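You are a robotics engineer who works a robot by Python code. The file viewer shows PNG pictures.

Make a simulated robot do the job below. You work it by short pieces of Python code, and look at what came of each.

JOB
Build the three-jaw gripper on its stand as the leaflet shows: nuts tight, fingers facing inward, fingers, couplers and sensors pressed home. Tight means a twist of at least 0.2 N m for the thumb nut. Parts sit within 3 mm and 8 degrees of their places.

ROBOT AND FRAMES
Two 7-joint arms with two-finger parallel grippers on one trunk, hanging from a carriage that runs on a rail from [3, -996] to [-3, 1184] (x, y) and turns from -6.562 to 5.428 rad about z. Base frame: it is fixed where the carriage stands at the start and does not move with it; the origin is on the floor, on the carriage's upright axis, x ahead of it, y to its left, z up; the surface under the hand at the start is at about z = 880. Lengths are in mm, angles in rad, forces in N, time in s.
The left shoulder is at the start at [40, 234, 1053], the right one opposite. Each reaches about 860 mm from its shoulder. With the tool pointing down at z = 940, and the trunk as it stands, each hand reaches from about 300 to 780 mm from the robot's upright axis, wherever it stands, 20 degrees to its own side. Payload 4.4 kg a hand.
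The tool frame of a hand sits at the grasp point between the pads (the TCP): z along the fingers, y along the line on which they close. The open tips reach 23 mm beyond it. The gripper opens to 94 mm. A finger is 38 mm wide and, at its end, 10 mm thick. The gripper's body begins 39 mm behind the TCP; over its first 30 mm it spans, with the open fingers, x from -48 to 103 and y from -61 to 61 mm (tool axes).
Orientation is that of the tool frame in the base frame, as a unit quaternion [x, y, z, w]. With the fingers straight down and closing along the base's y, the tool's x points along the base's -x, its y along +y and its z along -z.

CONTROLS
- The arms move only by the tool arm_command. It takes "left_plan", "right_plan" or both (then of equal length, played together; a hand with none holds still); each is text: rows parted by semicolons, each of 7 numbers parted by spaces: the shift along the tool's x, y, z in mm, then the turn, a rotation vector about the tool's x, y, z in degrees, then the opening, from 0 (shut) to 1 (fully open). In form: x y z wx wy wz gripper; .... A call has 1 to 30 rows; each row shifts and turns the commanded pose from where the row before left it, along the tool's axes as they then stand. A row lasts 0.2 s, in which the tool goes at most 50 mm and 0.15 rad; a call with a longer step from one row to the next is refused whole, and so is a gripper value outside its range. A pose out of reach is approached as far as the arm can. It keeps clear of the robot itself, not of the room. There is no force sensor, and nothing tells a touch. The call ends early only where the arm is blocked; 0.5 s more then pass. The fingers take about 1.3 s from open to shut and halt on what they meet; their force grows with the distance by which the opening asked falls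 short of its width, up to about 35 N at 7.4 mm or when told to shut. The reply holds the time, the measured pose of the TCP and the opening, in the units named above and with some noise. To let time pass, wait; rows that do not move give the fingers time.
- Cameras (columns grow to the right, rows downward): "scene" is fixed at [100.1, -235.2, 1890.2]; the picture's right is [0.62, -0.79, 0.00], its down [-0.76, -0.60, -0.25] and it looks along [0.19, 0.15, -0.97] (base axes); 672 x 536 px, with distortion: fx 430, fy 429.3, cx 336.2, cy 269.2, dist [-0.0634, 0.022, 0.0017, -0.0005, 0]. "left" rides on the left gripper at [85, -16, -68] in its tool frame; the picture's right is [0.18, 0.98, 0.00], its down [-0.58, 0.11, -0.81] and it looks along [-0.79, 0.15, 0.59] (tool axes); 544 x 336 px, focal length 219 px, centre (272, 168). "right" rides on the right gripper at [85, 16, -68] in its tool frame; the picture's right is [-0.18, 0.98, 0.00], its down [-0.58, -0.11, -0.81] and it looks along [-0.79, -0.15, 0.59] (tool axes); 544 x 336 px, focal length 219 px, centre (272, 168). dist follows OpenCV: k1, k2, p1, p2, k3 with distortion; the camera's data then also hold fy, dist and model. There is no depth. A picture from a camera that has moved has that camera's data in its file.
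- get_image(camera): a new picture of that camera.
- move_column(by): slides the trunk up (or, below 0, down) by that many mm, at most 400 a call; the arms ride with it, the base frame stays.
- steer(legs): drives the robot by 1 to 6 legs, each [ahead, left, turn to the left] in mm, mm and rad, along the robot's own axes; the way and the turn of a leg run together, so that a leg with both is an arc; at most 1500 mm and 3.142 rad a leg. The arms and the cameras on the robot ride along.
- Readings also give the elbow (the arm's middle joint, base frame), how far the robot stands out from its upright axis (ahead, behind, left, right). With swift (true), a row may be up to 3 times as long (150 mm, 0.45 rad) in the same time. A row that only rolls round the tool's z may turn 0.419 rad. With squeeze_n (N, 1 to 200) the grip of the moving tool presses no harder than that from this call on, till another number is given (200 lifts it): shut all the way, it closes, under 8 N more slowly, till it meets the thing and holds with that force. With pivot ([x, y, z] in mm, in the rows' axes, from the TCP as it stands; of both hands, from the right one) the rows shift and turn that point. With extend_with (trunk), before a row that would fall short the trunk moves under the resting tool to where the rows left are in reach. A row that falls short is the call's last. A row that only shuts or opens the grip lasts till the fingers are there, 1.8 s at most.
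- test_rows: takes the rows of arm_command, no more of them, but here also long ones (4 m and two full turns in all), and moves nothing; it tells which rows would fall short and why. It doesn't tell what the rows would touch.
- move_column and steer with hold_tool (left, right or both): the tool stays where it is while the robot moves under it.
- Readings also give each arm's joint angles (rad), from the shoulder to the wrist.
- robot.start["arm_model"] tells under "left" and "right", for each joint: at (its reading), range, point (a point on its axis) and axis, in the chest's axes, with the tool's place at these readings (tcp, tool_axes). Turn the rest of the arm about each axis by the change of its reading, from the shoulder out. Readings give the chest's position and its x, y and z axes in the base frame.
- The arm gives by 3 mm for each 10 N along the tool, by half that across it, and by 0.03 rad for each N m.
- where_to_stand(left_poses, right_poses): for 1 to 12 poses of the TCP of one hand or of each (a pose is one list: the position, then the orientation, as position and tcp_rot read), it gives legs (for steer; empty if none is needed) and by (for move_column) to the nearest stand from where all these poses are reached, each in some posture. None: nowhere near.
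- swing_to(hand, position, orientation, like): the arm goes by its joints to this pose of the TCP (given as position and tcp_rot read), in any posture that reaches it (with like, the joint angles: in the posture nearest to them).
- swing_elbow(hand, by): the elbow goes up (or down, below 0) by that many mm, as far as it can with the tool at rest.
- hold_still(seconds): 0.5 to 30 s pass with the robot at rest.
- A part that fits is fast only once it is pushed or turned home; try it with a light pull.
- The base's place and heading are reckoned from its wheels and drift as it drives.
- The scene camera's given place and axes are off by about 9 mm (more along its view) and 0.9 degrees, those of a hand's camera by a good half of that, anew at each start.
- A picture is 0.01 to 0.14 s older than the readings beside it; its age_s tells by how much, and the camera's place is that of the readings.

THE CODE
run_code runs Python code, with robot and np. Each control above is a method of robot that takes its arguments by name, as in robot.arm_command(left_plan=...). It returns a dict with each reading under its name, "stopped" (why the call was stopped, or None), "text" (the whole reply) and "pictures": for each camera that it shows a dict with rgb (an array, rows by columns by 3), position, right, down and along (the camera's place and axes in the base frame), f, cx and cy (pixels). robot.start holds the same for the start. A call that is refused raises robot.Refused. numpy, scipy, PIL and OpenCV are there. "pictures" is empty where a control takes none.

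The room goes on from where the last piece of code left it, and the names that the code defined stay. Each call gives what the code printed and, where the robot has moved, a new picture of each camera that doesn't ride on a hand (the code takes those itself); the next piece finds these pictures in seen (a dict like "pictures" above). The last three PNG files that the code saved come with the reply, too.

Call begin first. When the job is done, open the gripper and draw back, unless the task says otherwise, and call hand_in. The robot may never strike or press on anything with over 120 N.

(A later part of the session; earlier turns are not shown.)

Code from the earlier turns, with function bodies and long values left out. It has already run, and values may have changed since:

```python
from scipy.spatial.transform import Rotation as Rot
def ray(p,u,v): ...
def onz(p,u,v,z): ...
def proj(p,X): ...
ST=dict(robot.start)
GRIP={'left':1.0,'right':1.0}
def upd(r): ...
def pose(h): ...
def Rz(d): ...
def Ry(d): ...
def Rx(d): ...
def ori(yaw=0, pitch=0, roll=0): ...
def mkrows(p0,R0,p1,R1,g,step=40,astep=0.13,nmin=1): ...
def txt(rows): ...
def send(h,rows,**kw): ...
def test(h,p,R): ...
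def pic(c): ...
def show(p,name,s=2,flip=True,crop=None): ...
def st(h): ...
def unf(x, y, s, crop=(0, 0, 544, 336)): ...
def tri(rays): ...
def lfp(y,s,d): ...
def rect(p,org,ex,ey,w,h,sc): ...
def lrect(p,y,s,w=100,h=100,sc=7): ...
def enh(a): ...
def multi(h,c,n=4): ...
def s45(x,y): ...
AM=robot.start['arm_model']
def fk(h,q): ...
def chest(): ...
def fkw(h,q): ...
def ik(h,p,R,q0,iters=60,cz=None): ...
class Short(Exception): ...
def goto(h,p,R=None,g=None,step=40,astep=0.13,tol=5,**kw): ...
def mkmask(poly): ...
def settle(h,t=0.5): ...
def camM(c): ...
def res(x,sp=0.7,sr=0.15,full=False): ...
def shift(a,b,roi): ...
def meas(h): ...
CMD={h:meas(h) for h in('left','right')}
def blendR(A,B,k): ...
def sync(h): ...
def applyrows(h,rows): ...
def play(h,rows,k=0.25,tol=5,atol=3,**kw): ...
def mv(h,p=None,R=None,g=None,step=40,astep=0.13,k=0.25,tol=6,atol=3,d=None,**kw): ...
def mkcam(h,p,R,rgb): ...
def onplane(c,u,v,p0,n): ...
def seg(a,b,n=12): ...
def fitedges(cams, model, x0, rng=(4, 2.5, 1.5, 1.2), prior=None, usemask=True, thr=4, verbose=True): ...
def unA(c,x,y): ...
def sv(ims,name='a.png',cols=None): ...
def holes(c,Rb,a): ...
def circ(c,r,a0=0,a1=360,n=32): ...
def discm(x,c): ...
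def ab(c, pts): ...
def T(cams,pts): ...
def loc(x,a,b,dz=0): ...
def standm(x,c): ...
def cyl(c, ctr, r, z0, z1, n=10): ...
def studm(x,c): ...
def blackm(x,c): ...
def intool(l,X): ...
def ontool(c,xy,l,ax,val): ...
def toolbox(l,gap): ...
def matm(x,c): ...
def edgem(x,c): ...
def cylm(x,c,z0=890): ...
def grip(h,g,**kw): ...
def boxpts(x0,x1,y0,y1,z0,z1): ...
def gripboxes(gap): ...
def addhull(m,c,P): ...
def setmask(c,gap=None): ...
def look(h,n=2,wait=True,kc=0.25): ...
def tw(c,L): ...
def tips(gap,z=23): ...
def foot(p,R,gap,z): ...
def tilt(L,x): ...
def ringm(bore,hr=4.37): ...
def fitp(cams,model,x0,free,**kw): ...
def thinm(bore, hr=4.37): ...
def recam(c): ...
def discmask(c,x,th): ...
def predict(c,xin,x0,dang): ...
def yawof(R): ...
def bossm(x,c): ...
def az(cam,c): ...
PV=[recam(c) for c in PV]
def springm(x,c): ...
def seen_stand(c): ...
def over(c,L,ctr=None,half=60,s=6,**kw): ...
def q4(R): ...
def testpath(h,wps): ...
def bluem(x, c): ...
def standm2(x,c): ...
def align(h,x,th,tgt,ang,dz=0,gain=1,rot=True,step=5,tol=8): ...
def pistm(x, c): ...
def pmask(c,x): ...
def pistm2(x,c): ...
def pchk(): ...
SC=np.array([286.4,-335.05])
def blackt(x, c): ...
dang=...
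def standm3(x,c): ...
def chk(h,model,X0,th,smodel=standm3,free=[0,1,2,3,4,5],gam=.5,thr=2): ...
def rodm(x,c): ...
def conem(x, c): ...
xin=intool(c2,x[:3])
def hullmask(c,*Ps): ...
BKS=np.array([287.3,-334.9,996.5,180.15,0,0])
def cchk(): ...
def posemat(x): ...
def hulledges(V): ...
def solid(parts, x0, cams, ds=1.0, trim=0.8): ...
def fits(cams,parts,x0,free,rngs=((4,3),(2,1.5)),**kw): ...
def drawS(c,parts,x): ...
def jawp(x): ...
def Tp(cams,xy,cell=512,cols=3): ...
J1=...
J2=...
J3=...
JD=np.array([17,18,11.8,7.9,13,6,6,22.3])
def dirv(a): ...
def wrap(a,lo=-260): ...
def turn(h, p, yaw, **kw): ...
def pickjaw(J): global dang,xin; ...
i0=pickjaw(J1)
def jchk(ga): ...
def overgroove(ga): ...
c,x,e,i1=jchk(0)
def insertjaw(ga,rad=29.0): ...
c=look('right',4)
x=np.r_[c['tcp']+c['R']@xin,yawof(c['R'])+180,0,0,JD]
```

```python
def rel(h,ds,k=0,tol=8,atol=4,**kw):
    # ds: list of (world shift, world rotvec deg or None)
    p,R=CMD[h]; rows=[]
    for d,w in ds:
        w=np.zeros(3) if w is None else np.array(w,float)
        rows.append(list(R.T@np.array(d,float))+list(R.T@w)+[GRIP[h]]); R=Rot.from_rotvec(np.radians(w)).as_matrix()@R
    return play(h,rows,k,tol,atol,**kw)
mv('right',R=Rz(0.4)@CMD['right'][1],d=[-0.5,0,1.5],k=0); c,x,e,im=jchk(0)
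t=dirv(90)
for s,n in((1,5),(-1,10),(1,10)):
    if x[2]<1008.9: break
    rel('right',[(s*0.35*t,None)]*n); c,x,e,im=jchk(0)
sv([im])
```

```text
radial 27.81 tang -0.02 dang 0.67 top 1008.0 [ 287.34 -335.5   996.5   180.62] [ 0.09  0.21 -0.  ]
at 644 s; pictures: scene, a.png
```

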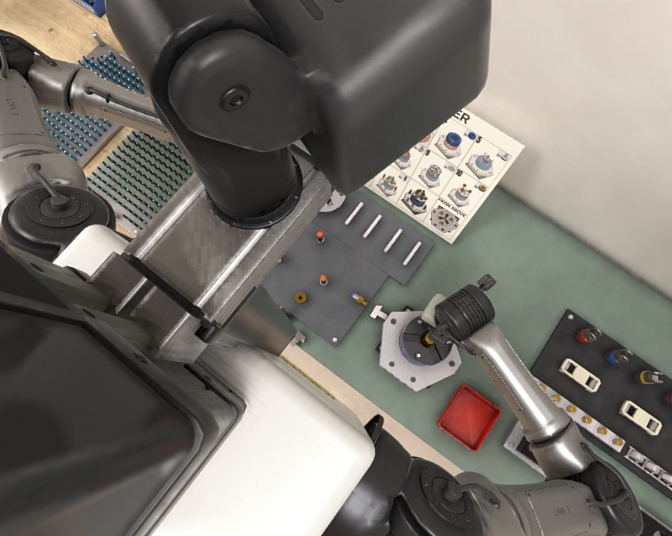

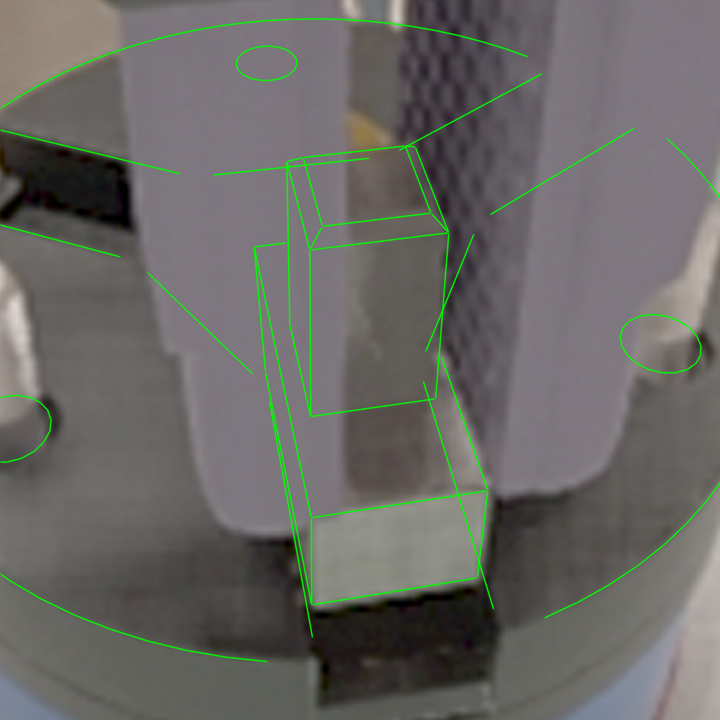

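```python
def seatjaw(ga,dr=0):
    for dz in(-8,-2.5,-1.5,-1.5):
        mv('right',d=np.r_[0,0,dz]+dr*dirv(ga),k=0,step=3,tol=8); dr=0; c,x,e,im=jchk(ga)
        if c['tcp'][2]-CMD['right'][0][2]>1.4: break
    if x[2]>998: sv([im]); raise Short('not down')
    mv('right',d=[0,0,max(0,c['tcp'][2]-CMD['right'][0][2]-.7)],k=0); grip('right',0.2); mv('right',d=[0,0,50],k=0,step=10)
    mv('right',np.r_[BKS[:2]+8*dirv(ga)[:2],1068],g=0.7); c=look('right')
    b=fitp([c],blackt,BKS,[0,1,3],rng=(3,1.5),thr=2)
    x=fits([c],jawp,np.r_[b[:3]+29*dirv(ga),ga,0,0,JD],[0,1,3],rngs=((3,2),(1.5,1.2)),thr=3); print('radial',(x[:3]-b[:3])@dirv(ga),(x[:3]-b[:3])@dirv(ga+90))
    sv([im,over(c,drawS(c,jawp,x)+blackt(b,c),ctr=b[:3],half=80,s=4.5,gam=.5)])
seatjaw(0,0.8)
```

```text
radial 29.08 tang -0.34 dang 0.94 top 1000.8 [ 286.66 -335.23  996.5   180.33] [-0.11  0.01  0.83]
radial 29.21 tang -0.56 dang 0.58 top 997.7 [ 287.29 -334.67  996.5   180.7 ] [0.65 0.55 0.15]
radial 29.11 tang -0.49 dang 0.18 top 996.1 [ 287.58 -335.08  996.5   181.03] [0.81 0.35 0.08]
radial 29.30 tang -0.82 dang 0.06 top 995.4 [ 287.74 -334.74  996.5   181.15] [1.21 0.46 0.86]
fit [ 287.24 -335.17  996.5   180.46    0.      0.  ]
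fit [ 316.81 -335.28  996.5     1.53    0.      0.     17.     18.     11.8     7.9    13.      6.      6.     22.3 ]
radial 29.564231426775905 -0.10968277303561355
at 653 s; pictures: scene, a.png
```

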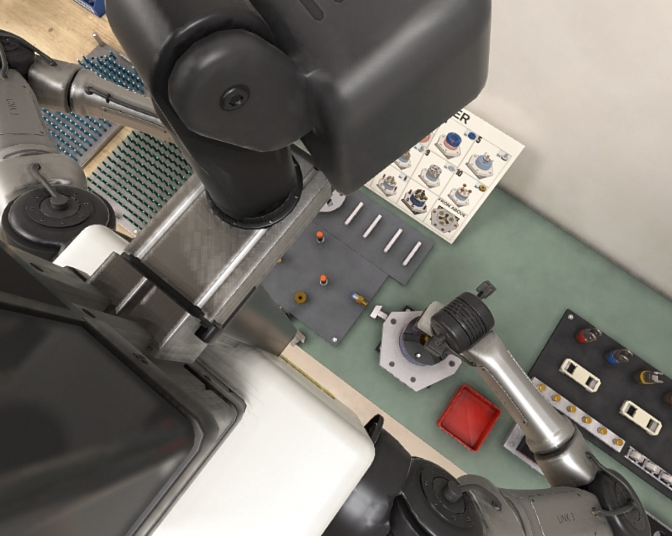

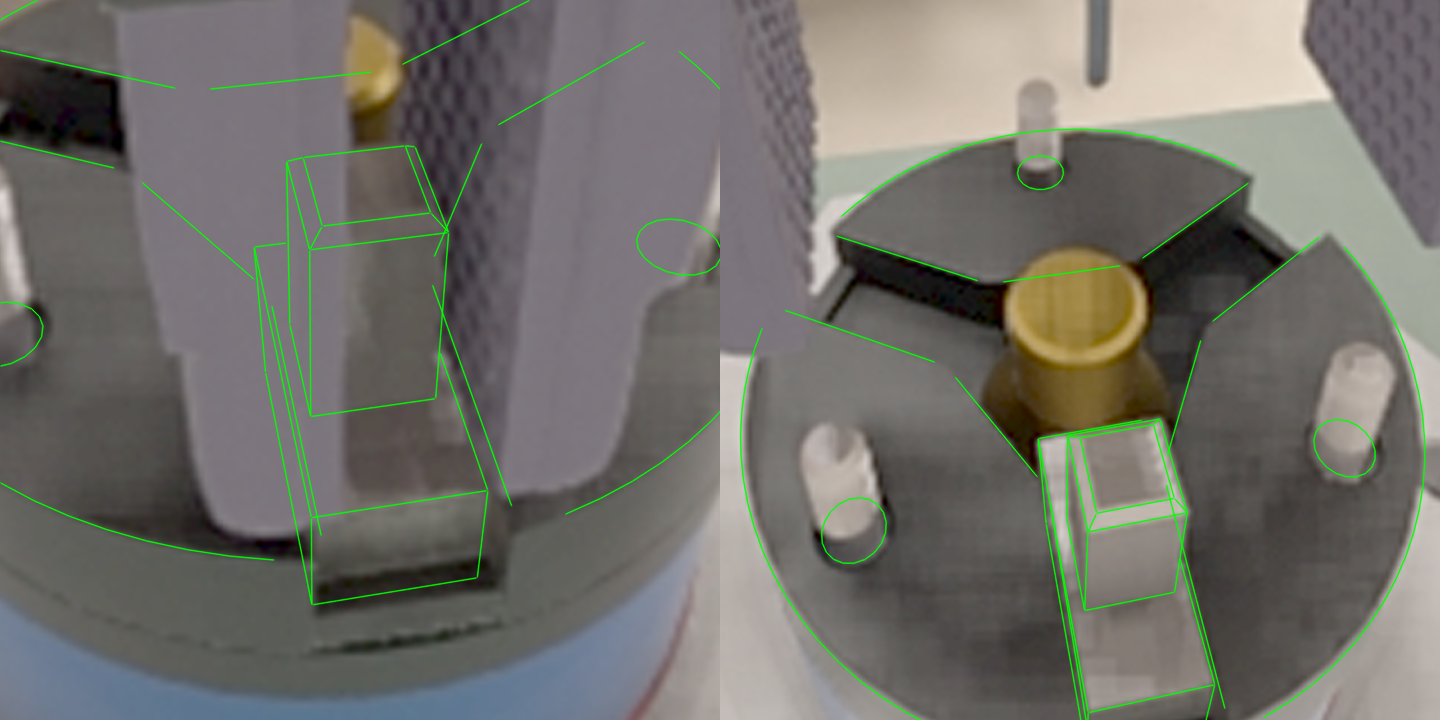

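```python
turn('right',[240,-180,1075],-60,step=35); mv('right',[135,-100,1000],ori(-30,-10)); k1=look('right',3)
mv('right',[130,-102,975],ori(-7,-10),g=0.5); k2=look('right',3); st('right')
J3=fits([k1,k2,PV[3],PV[4]],jawp,np.r_[J3[:6],JD],[0,1,2,3,4],rngs=((2,1.5),(1.5,1.2)),thr=3)
def tiltgrip(J):
    w=dirv(J[3]+90); yw=J[3]-90
    return J[:3]+19.4*w+[0,0,22.9],yw
P3,y3=tiltgrip(J3); R3=ori(y3,45); print(P3,y3)
print(testpath('right',[(P3-60*R3[:,2]+[0,0,20],R3),(P3,R3),(P3+[0,0,80],R3),([225,-145,1000],ori(y3,0)),([245,-145,925],ori(y3,-45))]))
q,ok=ik('right',P3,R3,ST['right_joint angles']); print(ok,q,fkw('right',q)[2])
sv([over(c,drawS(c,jawp,J3),half=50,s=6,gam=.6) for c in (k1,k2)])
```

```text
right [ 131.7 -102.4  974.3] z [-0.17  0.02 -0.98] y [0.12 0.99 0.  ] gap 47.2 q [0.848, 0.119, -2.056, 2.012, -2.321, 1.365, -0.92] el [309.5, -391.4, 1190.7]
fit [ 130.21 -101.95  888.45   83.11  -88.34    0.     17.     18.     11.8     7.9    13.      6.      6.     22.3 ]
[110.95 -99.62 911.35] -6.892293761230064
right hand would fall short: row 2, 3, 4 (row 2: joint 3, 6 at its end (1 is at the shoulder); short by 9.0 mm and 0.14 rad; another posture of the arm reaches the last pose; with extend_with the robot looks for a place from which the rows are in reach)
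False [ 0.69 -0.28 -2.57  1.69 -2.86  1.96 -0.43] [[  39.5  -298.87 1448.8 ]
 [  38.82 -371.77 1448.8 ]
 [ 107.89 -341.31 1365.5 ]
 [ 245.92 -253.81 1158.23]
 [ 178.01 -191.99 1099.92]
 [  -0.79  -82.88 1028.31]
 [  37.49  -88.08  989.17]]
at 661 s; pictures: scene, a.png
```

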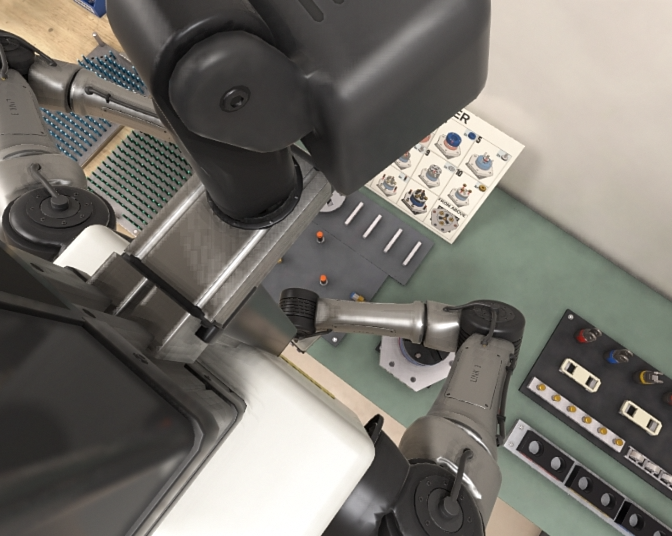

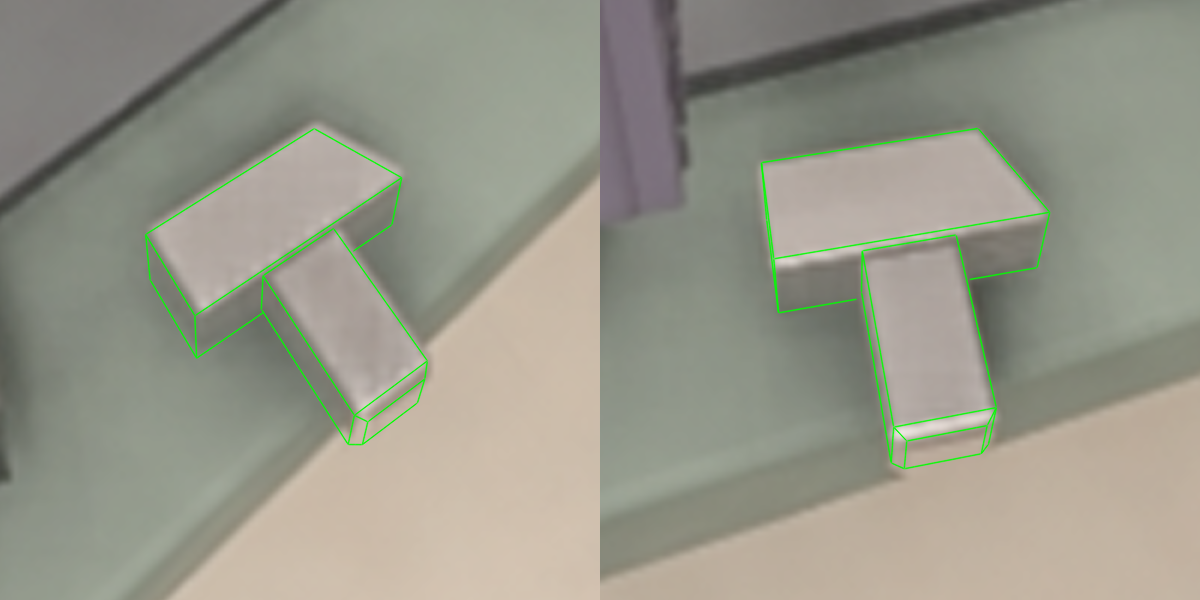

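```python
def margin(h,q):
    lo,hi=np.array(AM[h]['range']).T; return np.minimum(q-lo,hi-q).min()
def iks(h,p,R,n=40,seed=0):
    rs=np.random.RandomState(seed); lo,hi=np.array(AM[h]['range']).T; out=[]
    for i in range(n):
        q,ok=ik(h,p,R,rs.uniform(lo,hi),40)
        if ok: out.append((margin(h,q),q,fkw(h,q)[2][3]))
    return sorted(out,key=lambda t:-t[0])
for m,q,el in iks('right',P3,R3)[:8]: print('%.2f'%m,q,el)
print()
# tilt in the y-z plane on the free table right of the discs
for P in([440,-330,912],[330,-130,920]):
  for yw,pt in((-90,-55),(-90,35),(0,35),(0,-55),(-180,-55),(-180,35),(-270,35),(-270,-55)):
    print(P,yw,pt,testpath('right',[([250,-150,1080],ori(0)),(np.add(P,[0,0,150]),ori(yw/2)),(np.add(P,[0,0,100]),ori(yw)),(np.add(P,[0,0,50]),ori(yw,pt)),(P,ori(yw,pt))])[:110])
```

```text
0.55 [-0.27  0.17 -1.37  1.69  2.12  1.46 -1.55] [ -55.49 -402.95 1086.35]
0.44 [-0.58  0.04 -0.99  1.69 -1.27 -1.11  1.43] [-153.6  -358.19 1126.27]
0.36 [-0.06  0.18 -1.62  1.69 -0.85 -1.65  1.73] [  13.81 -408.74 1075.65]
0.33 [-0.03  0.18 -1.66  1.69 -0.82 -1.67  1.75] [  24.84 -408.05 1075.  ]
0.33 [-0.03  0.18 -1.66  1.69  2.33  1.68 -1.39] [  26.15 -407.95 1074.95]
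0.26 [ 0.06  0.17 -1.77  1.69  2.41  1.74 -1.32] [  54.89 -404.09 1074.72]
0.20 [-0.84 -0.2  -0.65  1.69 -1.53 -0.72  1.34] [-213.64 -277.42 1186.88]
0.12 [ 0.27  0.1  -2.01  1.69 -0.49 -1.88  2.03] [ 124.24 -381.83 1082.96]

[440, -330, 912] -90 -55 every row is in reach
[440, -330, 912] -90 35 every row is in reach
[440, -330, 912] 0 35 right hand would fall short: row 7, 8 (row 7: joint 5 at its end (1 is at the shoulder); short by 7.0 mm and 0
[440, -330, 912] 0 -55 every row is in reach
[440, -330, 912] -180 -55 right hand would fall short: row 12, 13 (row 12: joint 5 at its end (1 is at the shoulder); short by 22.0 mm a
[440, -330, 912] -180 35 every row is in reach
[440, -330, 912] -270 35 every row is in reach
[440, -330, 912] -270 -55 every row is in reach
[330, -130, 920] -90 -55 every row is in reach
[330, -130, 920] -90 35 every row is in reach
[330, -130, 920] 0 35 every row is in reach
[330, -130, 920] 0 -55 every row is in reach
[330, -130, 920] -180 -55 right hand would fall short: row 13 (row 13: joint 3, 5 at its end (1 is at the shoulder); short by 49.0 mm an
[330, -130, 920] -180 35 every row is in reach
[330, -130, 920] -270 35 every row is in reach
[330, -130, 920] -270 -55 right hand would fall short: row 13, 14, 15 (row 13: joint 6, 7 at its end (1 is at the shoulder); short by 3.
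at 661 s; pictures: scene
```

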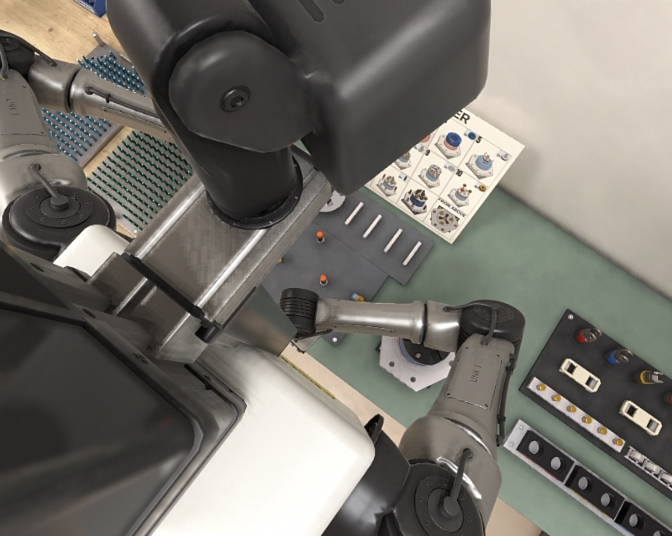

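```python
w3=dirv(J3[3]+90); P=J3[:3]+21*w3; yw=J3[3]-90-180
mv('right',[140,-102,1010],ori(-7,0),g=0.28); turn('right',[P[0],P[1],1010],yw); mv('right',[P[0],P[1],935],step=15); st('right')
c=look('right'); x=fits([c],jawp,J3,[0,1,3],rngs=((3,2),(1.5,1.2)),thr=3); e=(x[:3]+21*w3-c['tcp'])[:2]; print(e)
mv('right',d=[e[0]*.7,e[1]*.7,906-CMD['right'][0][2]],k=0,step=6); c0=look('right'); x0=fits([c0],jawp,x,[0,1],rngs=((2.5,1.5),),thr=3); print(intool(c0,x0[:3]),c0['tcp'])
sv([over(c,drawS(c,jawp,x),half=50,s=6,gam=.6),over(c0,drawS(c0,jawp,x0),half=50,s=6,gam=.6)])
```

```text
right [108.6 -98.2 933.8] z [ 0. -0. -1.] y [-0.12 -0.99 -0.  ] gap 26.0 q [0.649, 0.112, -2.051, 1.929, -2.625, 1.513, 2.206] el [255.4, -387.8, 1142.7]
fit [ 130.64 -101.88  888.45   83.04  -88.34    0.     17.     18.     11.8     7.9    13.      6.      6.     22.3 ]
[-0.99 -0.26]
fit [ 129.98 -101.97  888.45   83.04  -88.34    0.     17.     18.     11.8     7.9    13.      6.      6.     22.3 ]
[20.63  0.74 17.87] [109.54 -98.76 906.25]
at 672 s; pictures: scene, a.png
```

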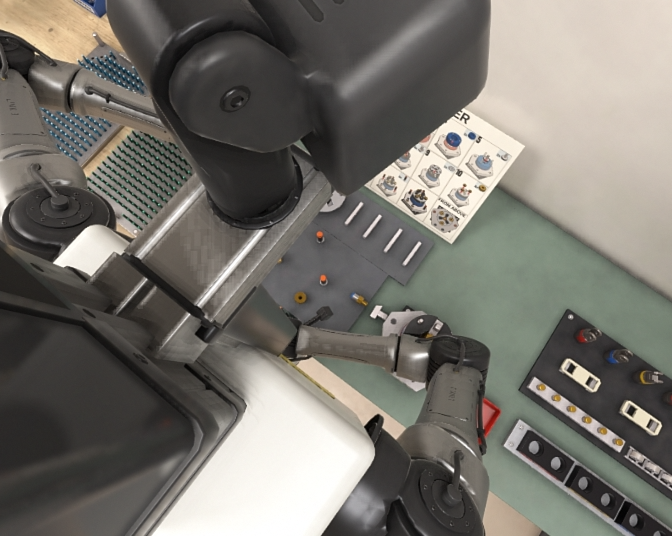

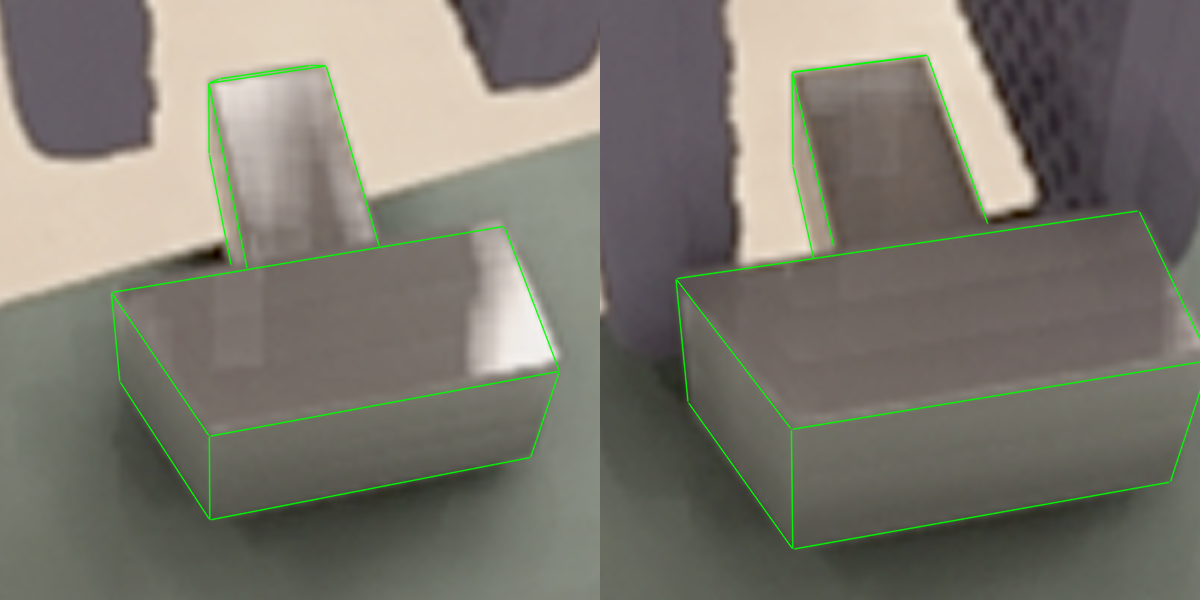

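```python
print(grip('right',0,squeeze_n=30)); mv('right',d=[0,0,20],k=0,step=6); c=look('right'); i0=over(c,None,ctr=c['tcp']+c['R']@[20,0,18],half=50,s=6,gam=.6)
if c['gap']<9: raise Short('empty')
mv('right',d=[10,0,110],step=25); turn('right',[330,-170,1060],-90,step=30); mv('right',[470,-250,1040],step=30); mv('right',[470,-376,1000],step=30); mv('right',[470,-376,915],step=15)
for z in(908,906,904.5):
    mv('right',[470,-376,z],k=0,step=3); c=look('right'); print(c['tcp'],c['gap'])
    if c['tcp'][2]-z>1.2: break
grip('right',0.28); mv('right',d=[0,0,50],k=0,step=12); k1=look('right',3)
JL=fits([k1],jawp,np.r_[470,-355,888.4,180,-90,0,JD],[0,1,3],rngs=((4,3),(1.5,1.2)),thr=3)
mv('right',[470,-385,960],ori(-90,-55)); k2=look('right',3); st('right')
JL=fits([k1,k2],jawp,JL,[0,1,2,3,4],rngs=((4,3),(1.5,1.2)),thr=3)
sv([i0]+[over(c,drawS(c,jawp,JL),half=50,s=6,gam=.6) for c in (k1,k2)])
```

```text
11.1
[ 470.01 -375.73  907.52] 11.1
[ 470.05 -375.46  906.25] 11.1
[ 470.09 -375.87  906.22] 11.1
fit [ 469.85 -355.82  888.4   179.67  -90.      0.     17.     18.     11.8     7.9    13.      6.      6.     22.3 ]
right [ 469.4 -386.9  959.9] z [-0.    0.82 -0.57] y [ 1.  0. -0.] gap 26.1 q [0.754, 0.808, -1.442, 1.241, -0.744, 0.85, -1.892] el [232.1, -621.8, 1249.9]
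fit [ 469.95 -355.74  888.11  180.31  -87.85    0.     17.     18.     11.8     7.9    13.      6.      6.     22.3 ]
at 693 s; pictures: scene, a.png
```

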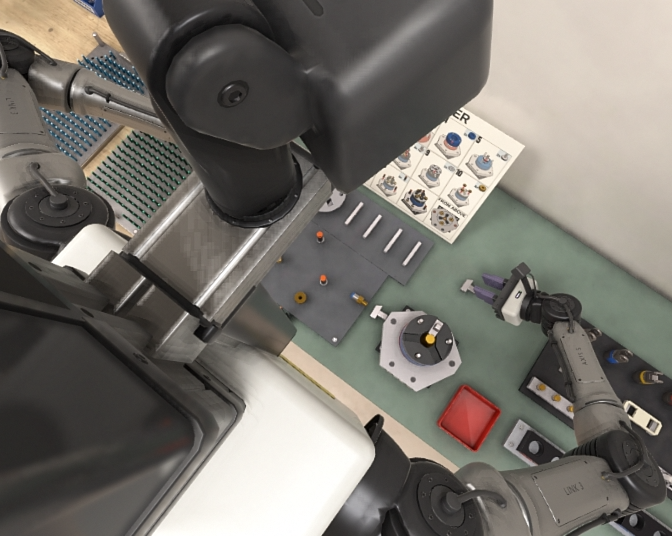

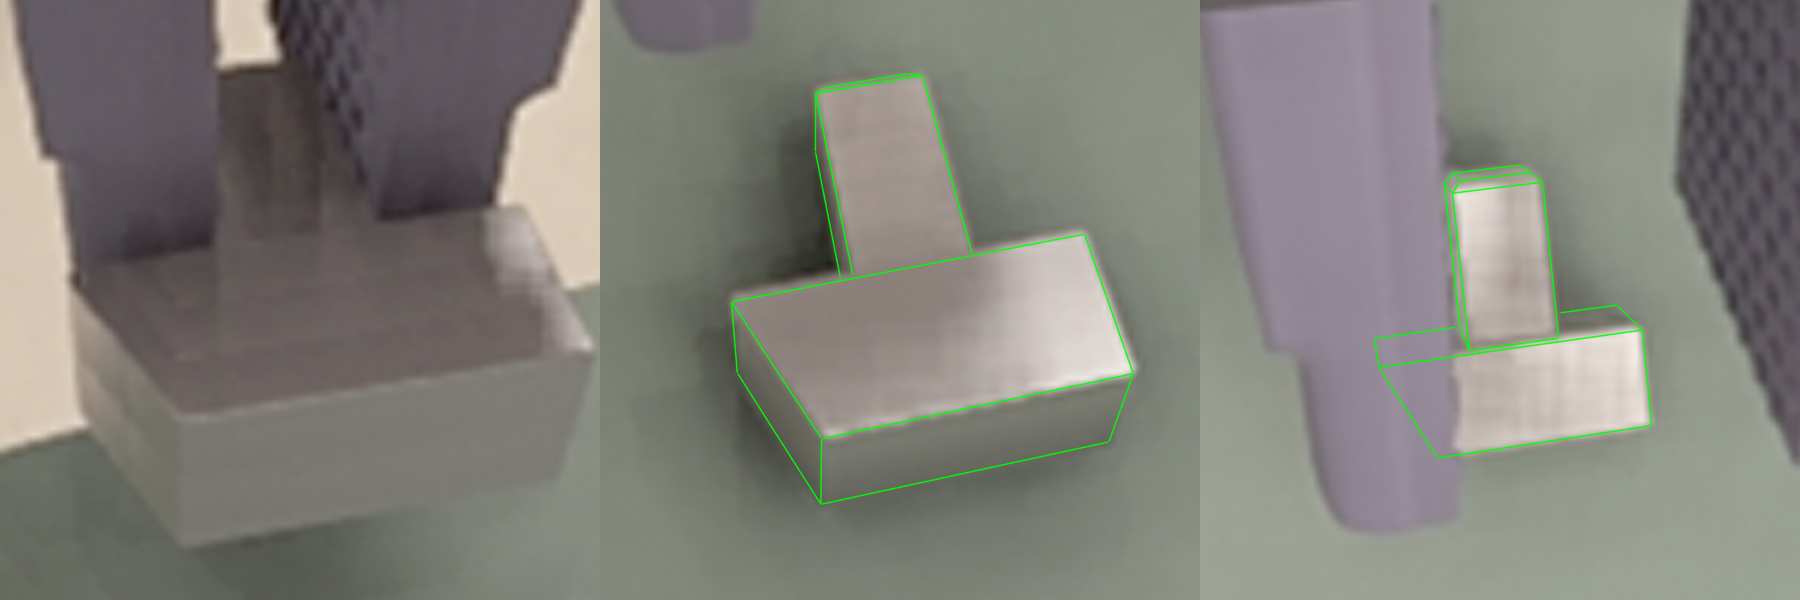

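```python
def upright(JL):
    yw=JL[3]-270; w=dirv(JL[3]+90); R=ori(yw,-55); P=JL[:3]*[1,1,0]+20*w+[0,0,911.2]
    mv('right',P+[0,0,22],R,g=0.28,step=12); c=look('right'); x=fits([c],jawp,JL,[0,1],rngs=((2.5,1.5),),thr=3); e=x[:3]*[1,1,0]+20*w-c['tcp']; print(e[:2])
    mv('right',d=[e[0]*.7,e[1]*.7,911.2-CMD['right'][0][2]],k=0,step=5); c0=look('right'); x0=fits([c0],jawp,x,[0,1],rngs=((2.5,1.5),),thr=3); xi=intool(c0,x0[:3]); print(xi,c0['tcp'])
    gap=grip('right',0,squeeze_n=200); print(gap)
    if not 9<gap<13: raise Short('bad grip')
    mv('right',d=[0,0,50],step=10,k=0); R2=ori(yw,35); xi[1]=0; P2=np.r_[JL[:2],893.4]-R2@xi
    mv('right',P2+[0,0,45],R2,astep=0.1); mv('right',P2+[0,0,8],step=10); c1=look('right')
    x1=fits([c1],jawp,np.r_[c1['tcp']+c1['R']@xi,JL[3],0,0,JD],[1,2,4],rngs=((2,1.5),),thr=3)
    sv([over(c0,drawS(c0,jawp,x0),half=50,s=6,gam=.6),over(c1,drawS(c1,jawp,x1),half=50,s=6,gam=.6)]); return P2
P2=upright(JL); st('right')
```

```text
fit [ 470.32 -356.17  888.11  180.31  -87.85    0.     17.     18.     11.8     7.9    13.      6.      6.     22.3 ]
[-0.18 -0.76]
fit [ 470.07 -356.29  888.11  180.31  -87.85    0.     17.     18.     11.8     7.9    13.      6.      6.     22.3 ]
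[-7.51 -0.16 29.59] [ 470.33 -376.24  911.22]
11.1
fit [ 470.35 -341.11  906.24  180.31   14.2     0.     17.     18.     11.8     7.9    13.      6.      6.     22.3 ]
right [ 469.6 -332.1  921.6] z [ 0.01 -0.57 -0.82] y [1.   0.01 0.  ] gap 11.1 q [1.166, 0.251, -2.203, 1.274, -2.023, 1.377, -0.23] el [370.4, -444.3, 1287.5]
at 704 s; pictures: scene, a.png
```

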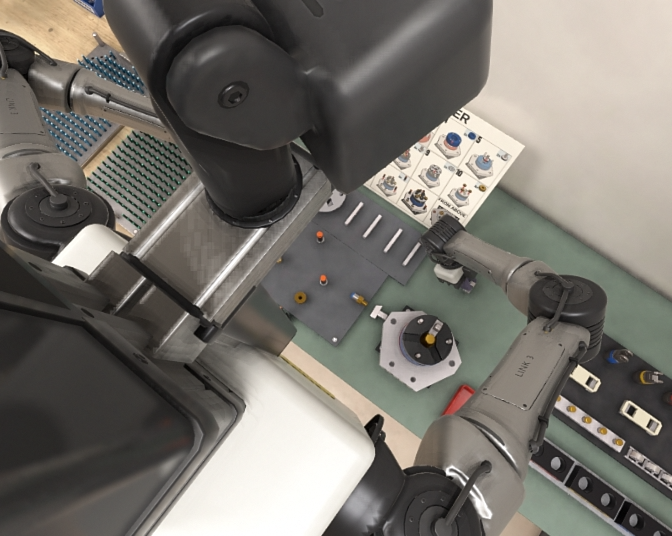

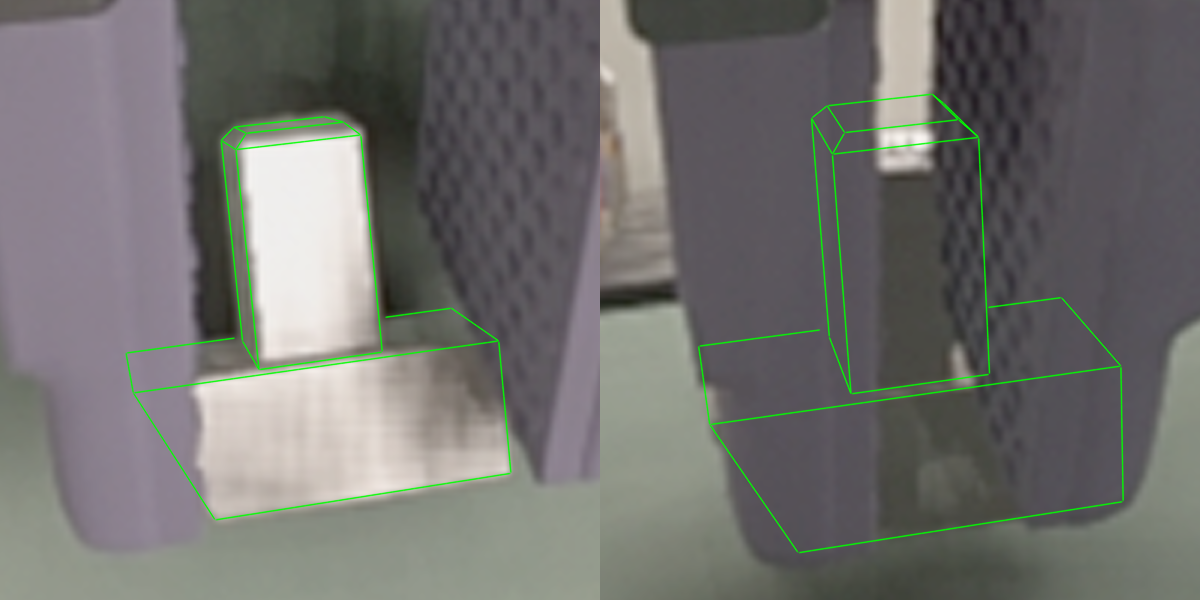

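```python
def setdown(h,P,zs=(3,1,-0.5,-2,-3.5),lim=1.3):
    for dz in zs:
        mv(h,np.add(P,[0,0,dz]),k=0,step=3); c=look(h); r=c['tcp'][2]-CMD[h][0][2]; print('dz',dz,'res %.1f'%r,c['gap'])
        if r>lim: break
    if r>1: mv(h,d=[0,0,r-0.7],k=0)
    return c
def standjaw(P2,JL):
    setdown('right',P2); grip('right',0.3); mv('right',d=[0,0,55],k=0,step=10)
    mv('right',[JL[0],JL[1],985],ori(-90,-5),g=0.6); k1=look('right',3); mv('right',[JL[0],JL[1],980],ori(-20,-5)); k2=look('right',3)
    J=fits([k1,k2],jawp,np.r_[JL[:2],893.4,JL[3],0,0,JD],[0,1,2,3],rngs=((4,3),(2,1.5),(1.5,1.2)),thr=3)
    sv([over(c,drawS(c,jawp,J),half=50,s=6,gam=.6) for c in (k1,k2)]); return J
JU=standjaw(P2,JL)
```

```text
dz 3 res -0.6 11.1
dz 1 res -0.2 11.1
dz -0.5 res 1.0 11.1
dz -2 res 2.6 11.1
fit [ 471.44 -355.7   894.11  180.02    0.      0.     17.     18.     11.8     7.9    13.      6.      6.     22.3 ]
at 716 s; pictures: scene, a.png
```

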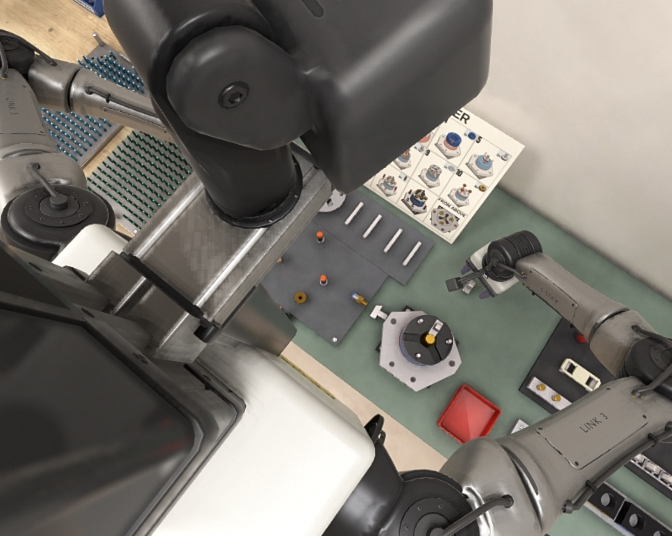

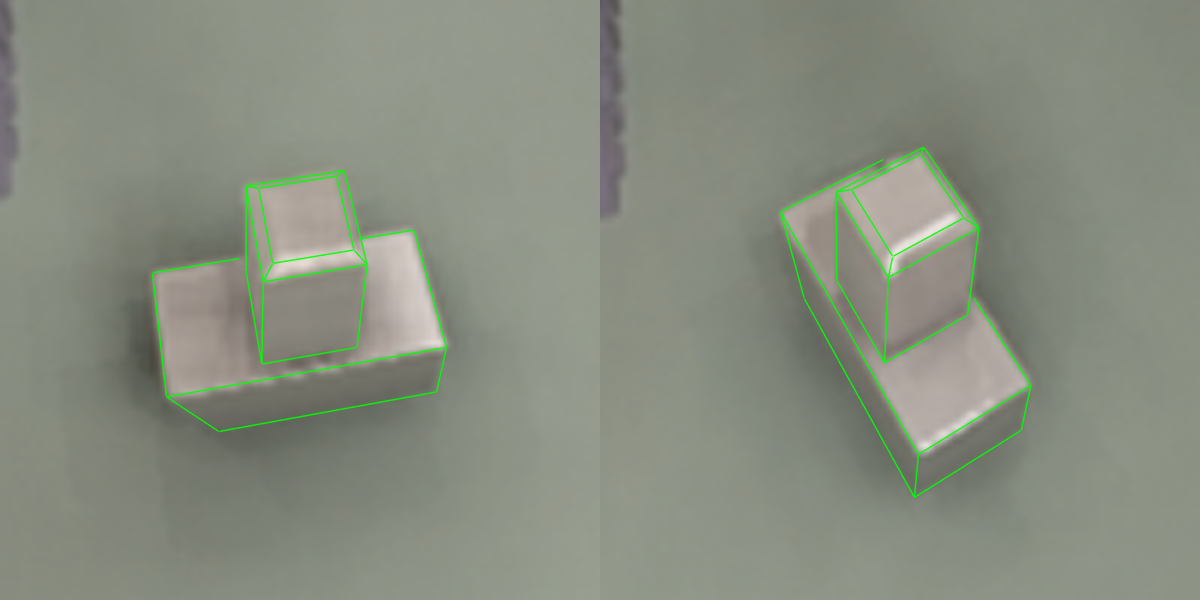

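```python
def insertjaw(ga,rad=29.0):
    for i in range(5):
        c,x,e,im=jchk(ga)
        if abs(e[1])<0.5 and abs(e[0]-rad)<0.9 and abs(e[2]-.2)<.8: break
        mv('right',R=Rz(-(e[2]-.2)*.7*(abs(e[2]-.2)>.5))@CMD['right'][1],d=-0.55*(e[1]*dirv(ga+90)+(e[0]-rad)*dirv(ga)),k=0)
    off=c['tcp'][2]-CMD['right'][0][2]
    mv('right',d=[0,0,1007.9-x[2]],k=0,step=2,tol=8); c,x,e,im=jchk(ga); t=dirv(ga+90); s=-np.sign(e[1])
    for i in range(6):
        if x[2]<1008.7: break
        n=4 if i==0 else 8
        rel('right',[(s*0.35*t,[0,0,-0.12*np.sign(e[2]-.2)*(j<4)]) for j in range(n)]); s=-s; c,x,e,im=jchk(ga)
    if x[2]>=1008.7: sv([im]); raise Short('jaw held up')
    return e
i0=pickjaw(JU); overgroove(120); e=insertjaw(120); seatjaw(120,np.clip(29-e[0],-1,1))
```

```text
fit [ 470.39 -355.67  894.11  180.37    0.      0.     17.     18.     11.8     7.9    13.      6.      6.     22.3 ]
[-1.28 -0.34]
fit [ 471.08 -355.87  894.11  180.37    0.      0.     17.     18.     11.8     7.9    13.      6.      6.     22.3 ]
[-5.35  0.08 29.72]
11.5
fit [ 472.05 -356.14  917.12  180.37    0.      0.     17.     18.     11.8     7.9    13.      6.      6.     22.3 ]
[-5.37  0.09 29.72] 11.5
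radial 29.87 tang -0.66 dang -0.37 top 1013.6 [ 287.34 -335.57  996.5   180.73] [-0.22 -0.01  0.16]
radial 28.69 tang -0.69 dang -0.31 top 1013.1 [ 287.19 -335.39  996.5   180.61] [ 0.38 -0.16 -0.32]
radial 28.87 tang 0.37 dang 0.51 top 1013.4 [ 287.41 -335.37  996.5   180.33] [ 0.05 -0.44 -0.01]
radial 29.33 tang 0.27 dang 0.44 top 1010.5 [ 287.12 -335.36  996.5   180.41] [-0.34 -0.02  2.61]
radial 28.66 tang -0.93 dang -0.60 top 1007.9 [ 287.32 -335.22  996.5   181.  ] [-0.09 -0.6  -0.03]
radial 29.18 tang -0.84 dang -0.31 top 1000.2 [ 287.47 -335.    996.5   180.8 ] [-0.04 -0.21  0.33]
radial 29.57 tang -1.12 dang -0.78 top 997.1 [ 287.47 -335.48  996.5   181.21] [-0.18 -0.29 -0.3 ]
radial 29.42 tang -0.98 dang -0.59 top 995.9 [ 287.2  -335.21  996.5   180.96] [-0.42 -0.17 -0.05]
radial 29.31 tang -1.04 dang -0.92 top 995.3 [ 287.19 -334.97  996.5   181.28] [-0.46 -0.07  0.88]
fit [ 287.19 -334.61  996.5   179.45    0.      0.  ]
fit [ 272.73 -308.71  996.5   121.26    0.      0.     17.     18.     11.8     7.9    13.      6.      6.     22.3 ]
radial 29.654980378924385 -0.4240904309282023
at 742 s; pictures: scene, a.png
```

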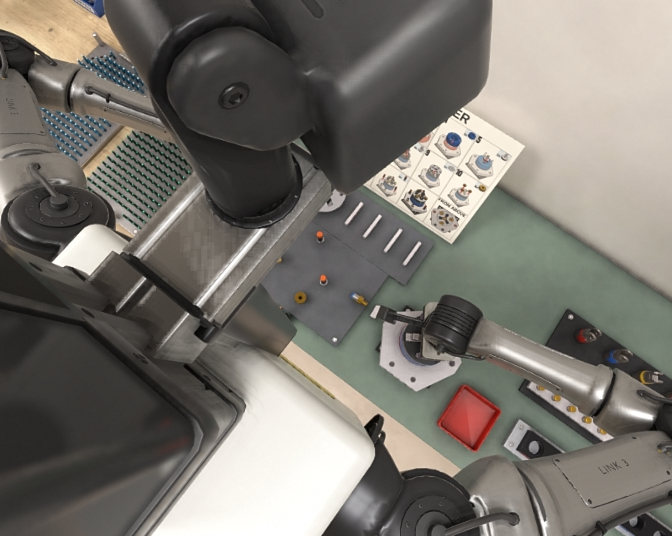

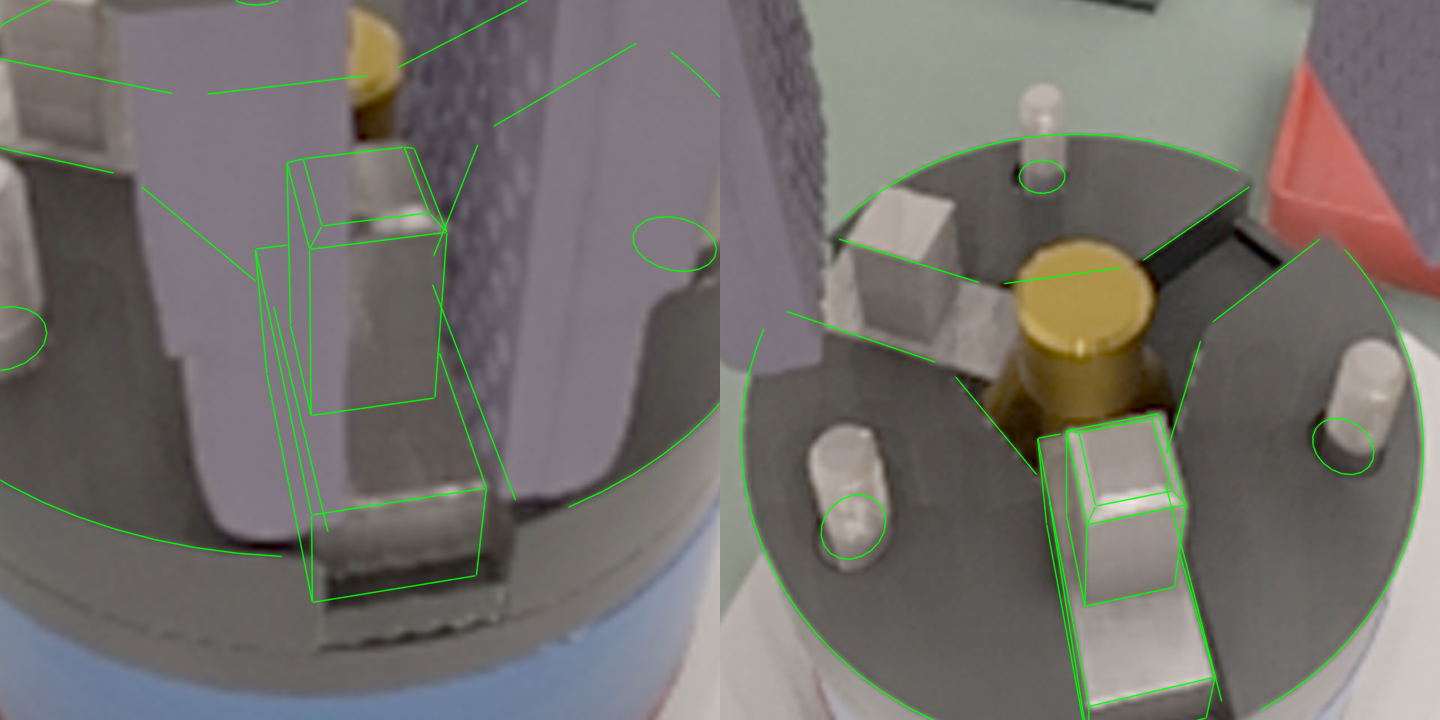

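```python
mv('right',[290,-205,1068],ori(-84.3),g=0.52); mv('right',[290,-205,985],step=20); k1=look('right',3)
J2=fits([k1,PV[0],PV[4],PV[5]],jawp,np.r_[J2[:6],JD],[0,1,2,3],rngs=((2,1.5),(1.5,1.2)),thr=3)
w2=dirv(J2[3]+90); off=-4.5*w2-0.5*dirv(J2[3]); P=J2[:3]+off
mv('right',[P[0],P[1],945],ori(J2[3]-270),step=10); c=look('right'); x=fits([c],jawp,J2,[0,1,3],rngs=((3,2),(1.5,1.2)),thr=3); e=(x[:3]+off-c['tcp'])[:2]; print(e); st('right')
mv('right',d=[e[0]*.7,e[1]*.7,906.5-CMD['right'][0][2]],k=0,step=6); c0=look('right'); x0=fits([c0],jawp,x,[0,1],rngs=((2.5,1.5),),thr=3); xi=intool(c0,x0[:3]); print(xi,c0['tcp'])
print(grip('right',0,squeeze_n=20)); mv('right',d=[0,2,8],k=0,step=4); c1=look('right')
x1=fits([c1],jawp,np.r_[c1['tcp']+c1['R']@xi,x0[3:]],[0,1,3],rngs=((3,1.5),),thr=3)
sv([over(q,drawS(q,jawp,y),half=50,s=5,gam=.6) for q,y in((c,x),(c0,x0),(c1,x1))])
```

```text
fit [ 290.   -218.2   888.67  185.41  -87.97    0.     17.     18.     11.8     7.9    13.      6.      6.     22.3 ]
fit [ 290.01 -218.27  888.67  185.41  -87.97    0.     17.     18.     11.8     7.9    13.      6.      6.     22.3 ]
[-0.77 -0.78]
right [ 290.7 -213.3  944.5] z [-0. -0. -1.] y [ 1.    0.09 -0.  ] gap 49.4 q [0.972, 0.442, -1.991, 1.918, -2.365, 1.216, 0.077] el [321.7, -510.7, 1242.4]
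fit [ 290.19 -217.84  888.67  185.41  -87.97    0.     17.     18.     11.8     7.9    13.      6.      6.     22.3 ]
[-4.83 -1.3  18.1 ] [ 291.04 -212.85  906.75]
34.2
fit [ 290.7  -216.28  897.2   185.54  -87.97    0.     17.     18.     11.8     7.9    13.      6.      6.     22.3 ]
at 752 s; pictures: scene, a.png
```

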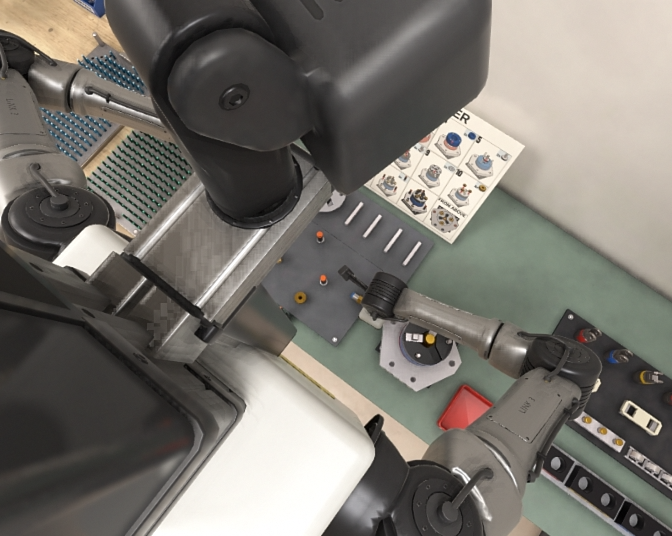

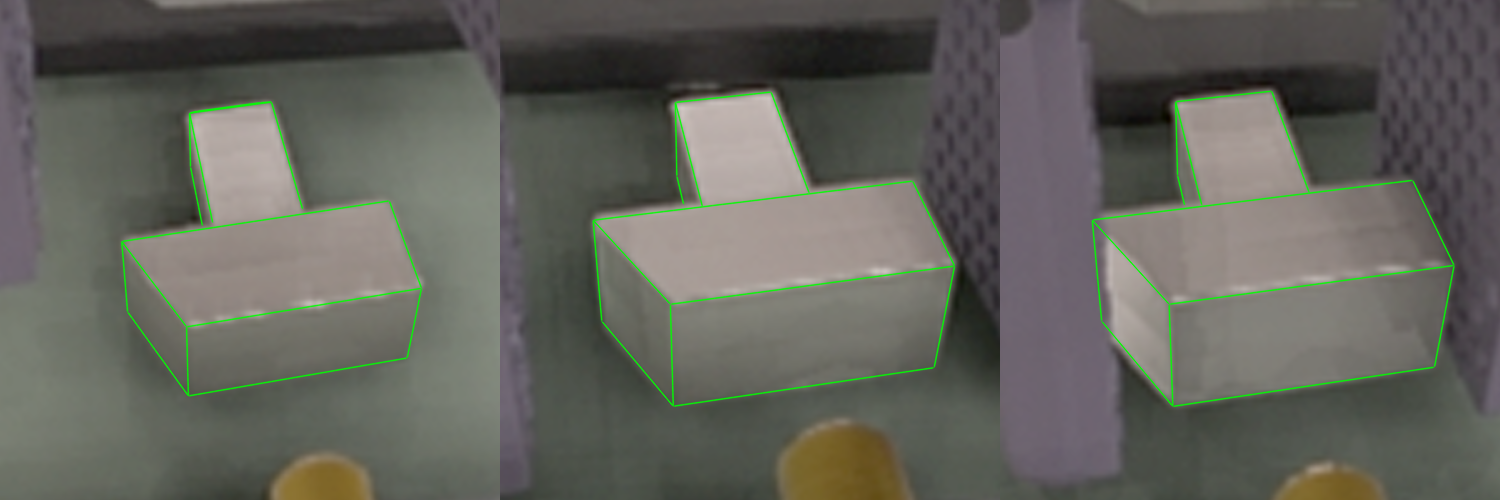

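```python
mv('right',d=[0,4,8],k=0,step=4); mv('right',d=[0,12,14],k=0,step=6); mv('right',d=[0,0,90],step=20); print(ST['right_finger_gap'])
mv('right',[470,-210,1030],ori(-90),step=30); mv('right',[470,-351,1000],step=30); mv('right',[470,-351,920],step=15)
c=setdown('right',[470,-351,906.5]); grip('right',0.52); mv('right',d=[0,0,50],k=0,step=12); k1=look('right',3)
JL=fits([k1],jawp,np.r_[470,-355.8,888.4,180,-90,0,JD],[0,1,3],rngs=((4,3),(1.5,1.2)),thr=3)
mv('right',[470,-385,960],ori(-90,-55),g=0.28); k2=look('right',3)
JL=fits([k1,k2],jawp,JL,[0,1,2,3,4],rngs=((4,3),(1.5,1.2)),thr=3)
if abs(JL[0]-470)<4 and abs(JL[1]+355.8)<4 and abs(JL[3]-180)<5:
    P2=upright(JL); JU=standjaw(P2,JL)
```

```text
33.9
dz 3 res 0.5 33.9
dz 1 res 1.0 33.9
dz -0.5 res 0.8 33.9
dz -2 res 2.5 33.9
fit [ 469.73 -353.94  888.4   179.46  -90.      0.     17.     18.     11.8     7.9    13.      6.      6.     22.3 ]
fit [ 469.79 -353.88  888.07  180.01  -87.91    0.     17.     18.     11.8     7.9    13.      6.      6.     22.3 ]
fit [ 470.39 -354.02  888.07  180.01  -87.91    0.     17.     18.     11.8     7.9    13.      6.      6.     22.3 ]
[ 0.38 -1.22]
fit [ 470.14 -354.12  888.07  180.01  -87.91    0.     17.     18.     11.8     7.9    13.      6.      6.     22.3 ]
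[-8.34 -0.52 29.82] [ 470.53 -373.7   912.06]
11.1
fit [ 470.69 -348.06  902.01  180.01  -11.53    0.     17.     18.     11.8     7.9    13.      6.      6.     22.3 ]
dz 3 res -0.2 11.1
dz 1 res 0.0 11.1
dz -0.5 res 1.3 11.1
dz -2 res 2.6 11.1
fit [ 471.76 -352.74  893.19  179.85    0.      0.     17.     18.     11.8     7.9    13.      6.      6.     22.3 ]
at 795 s; pictures: scene, a.png
```

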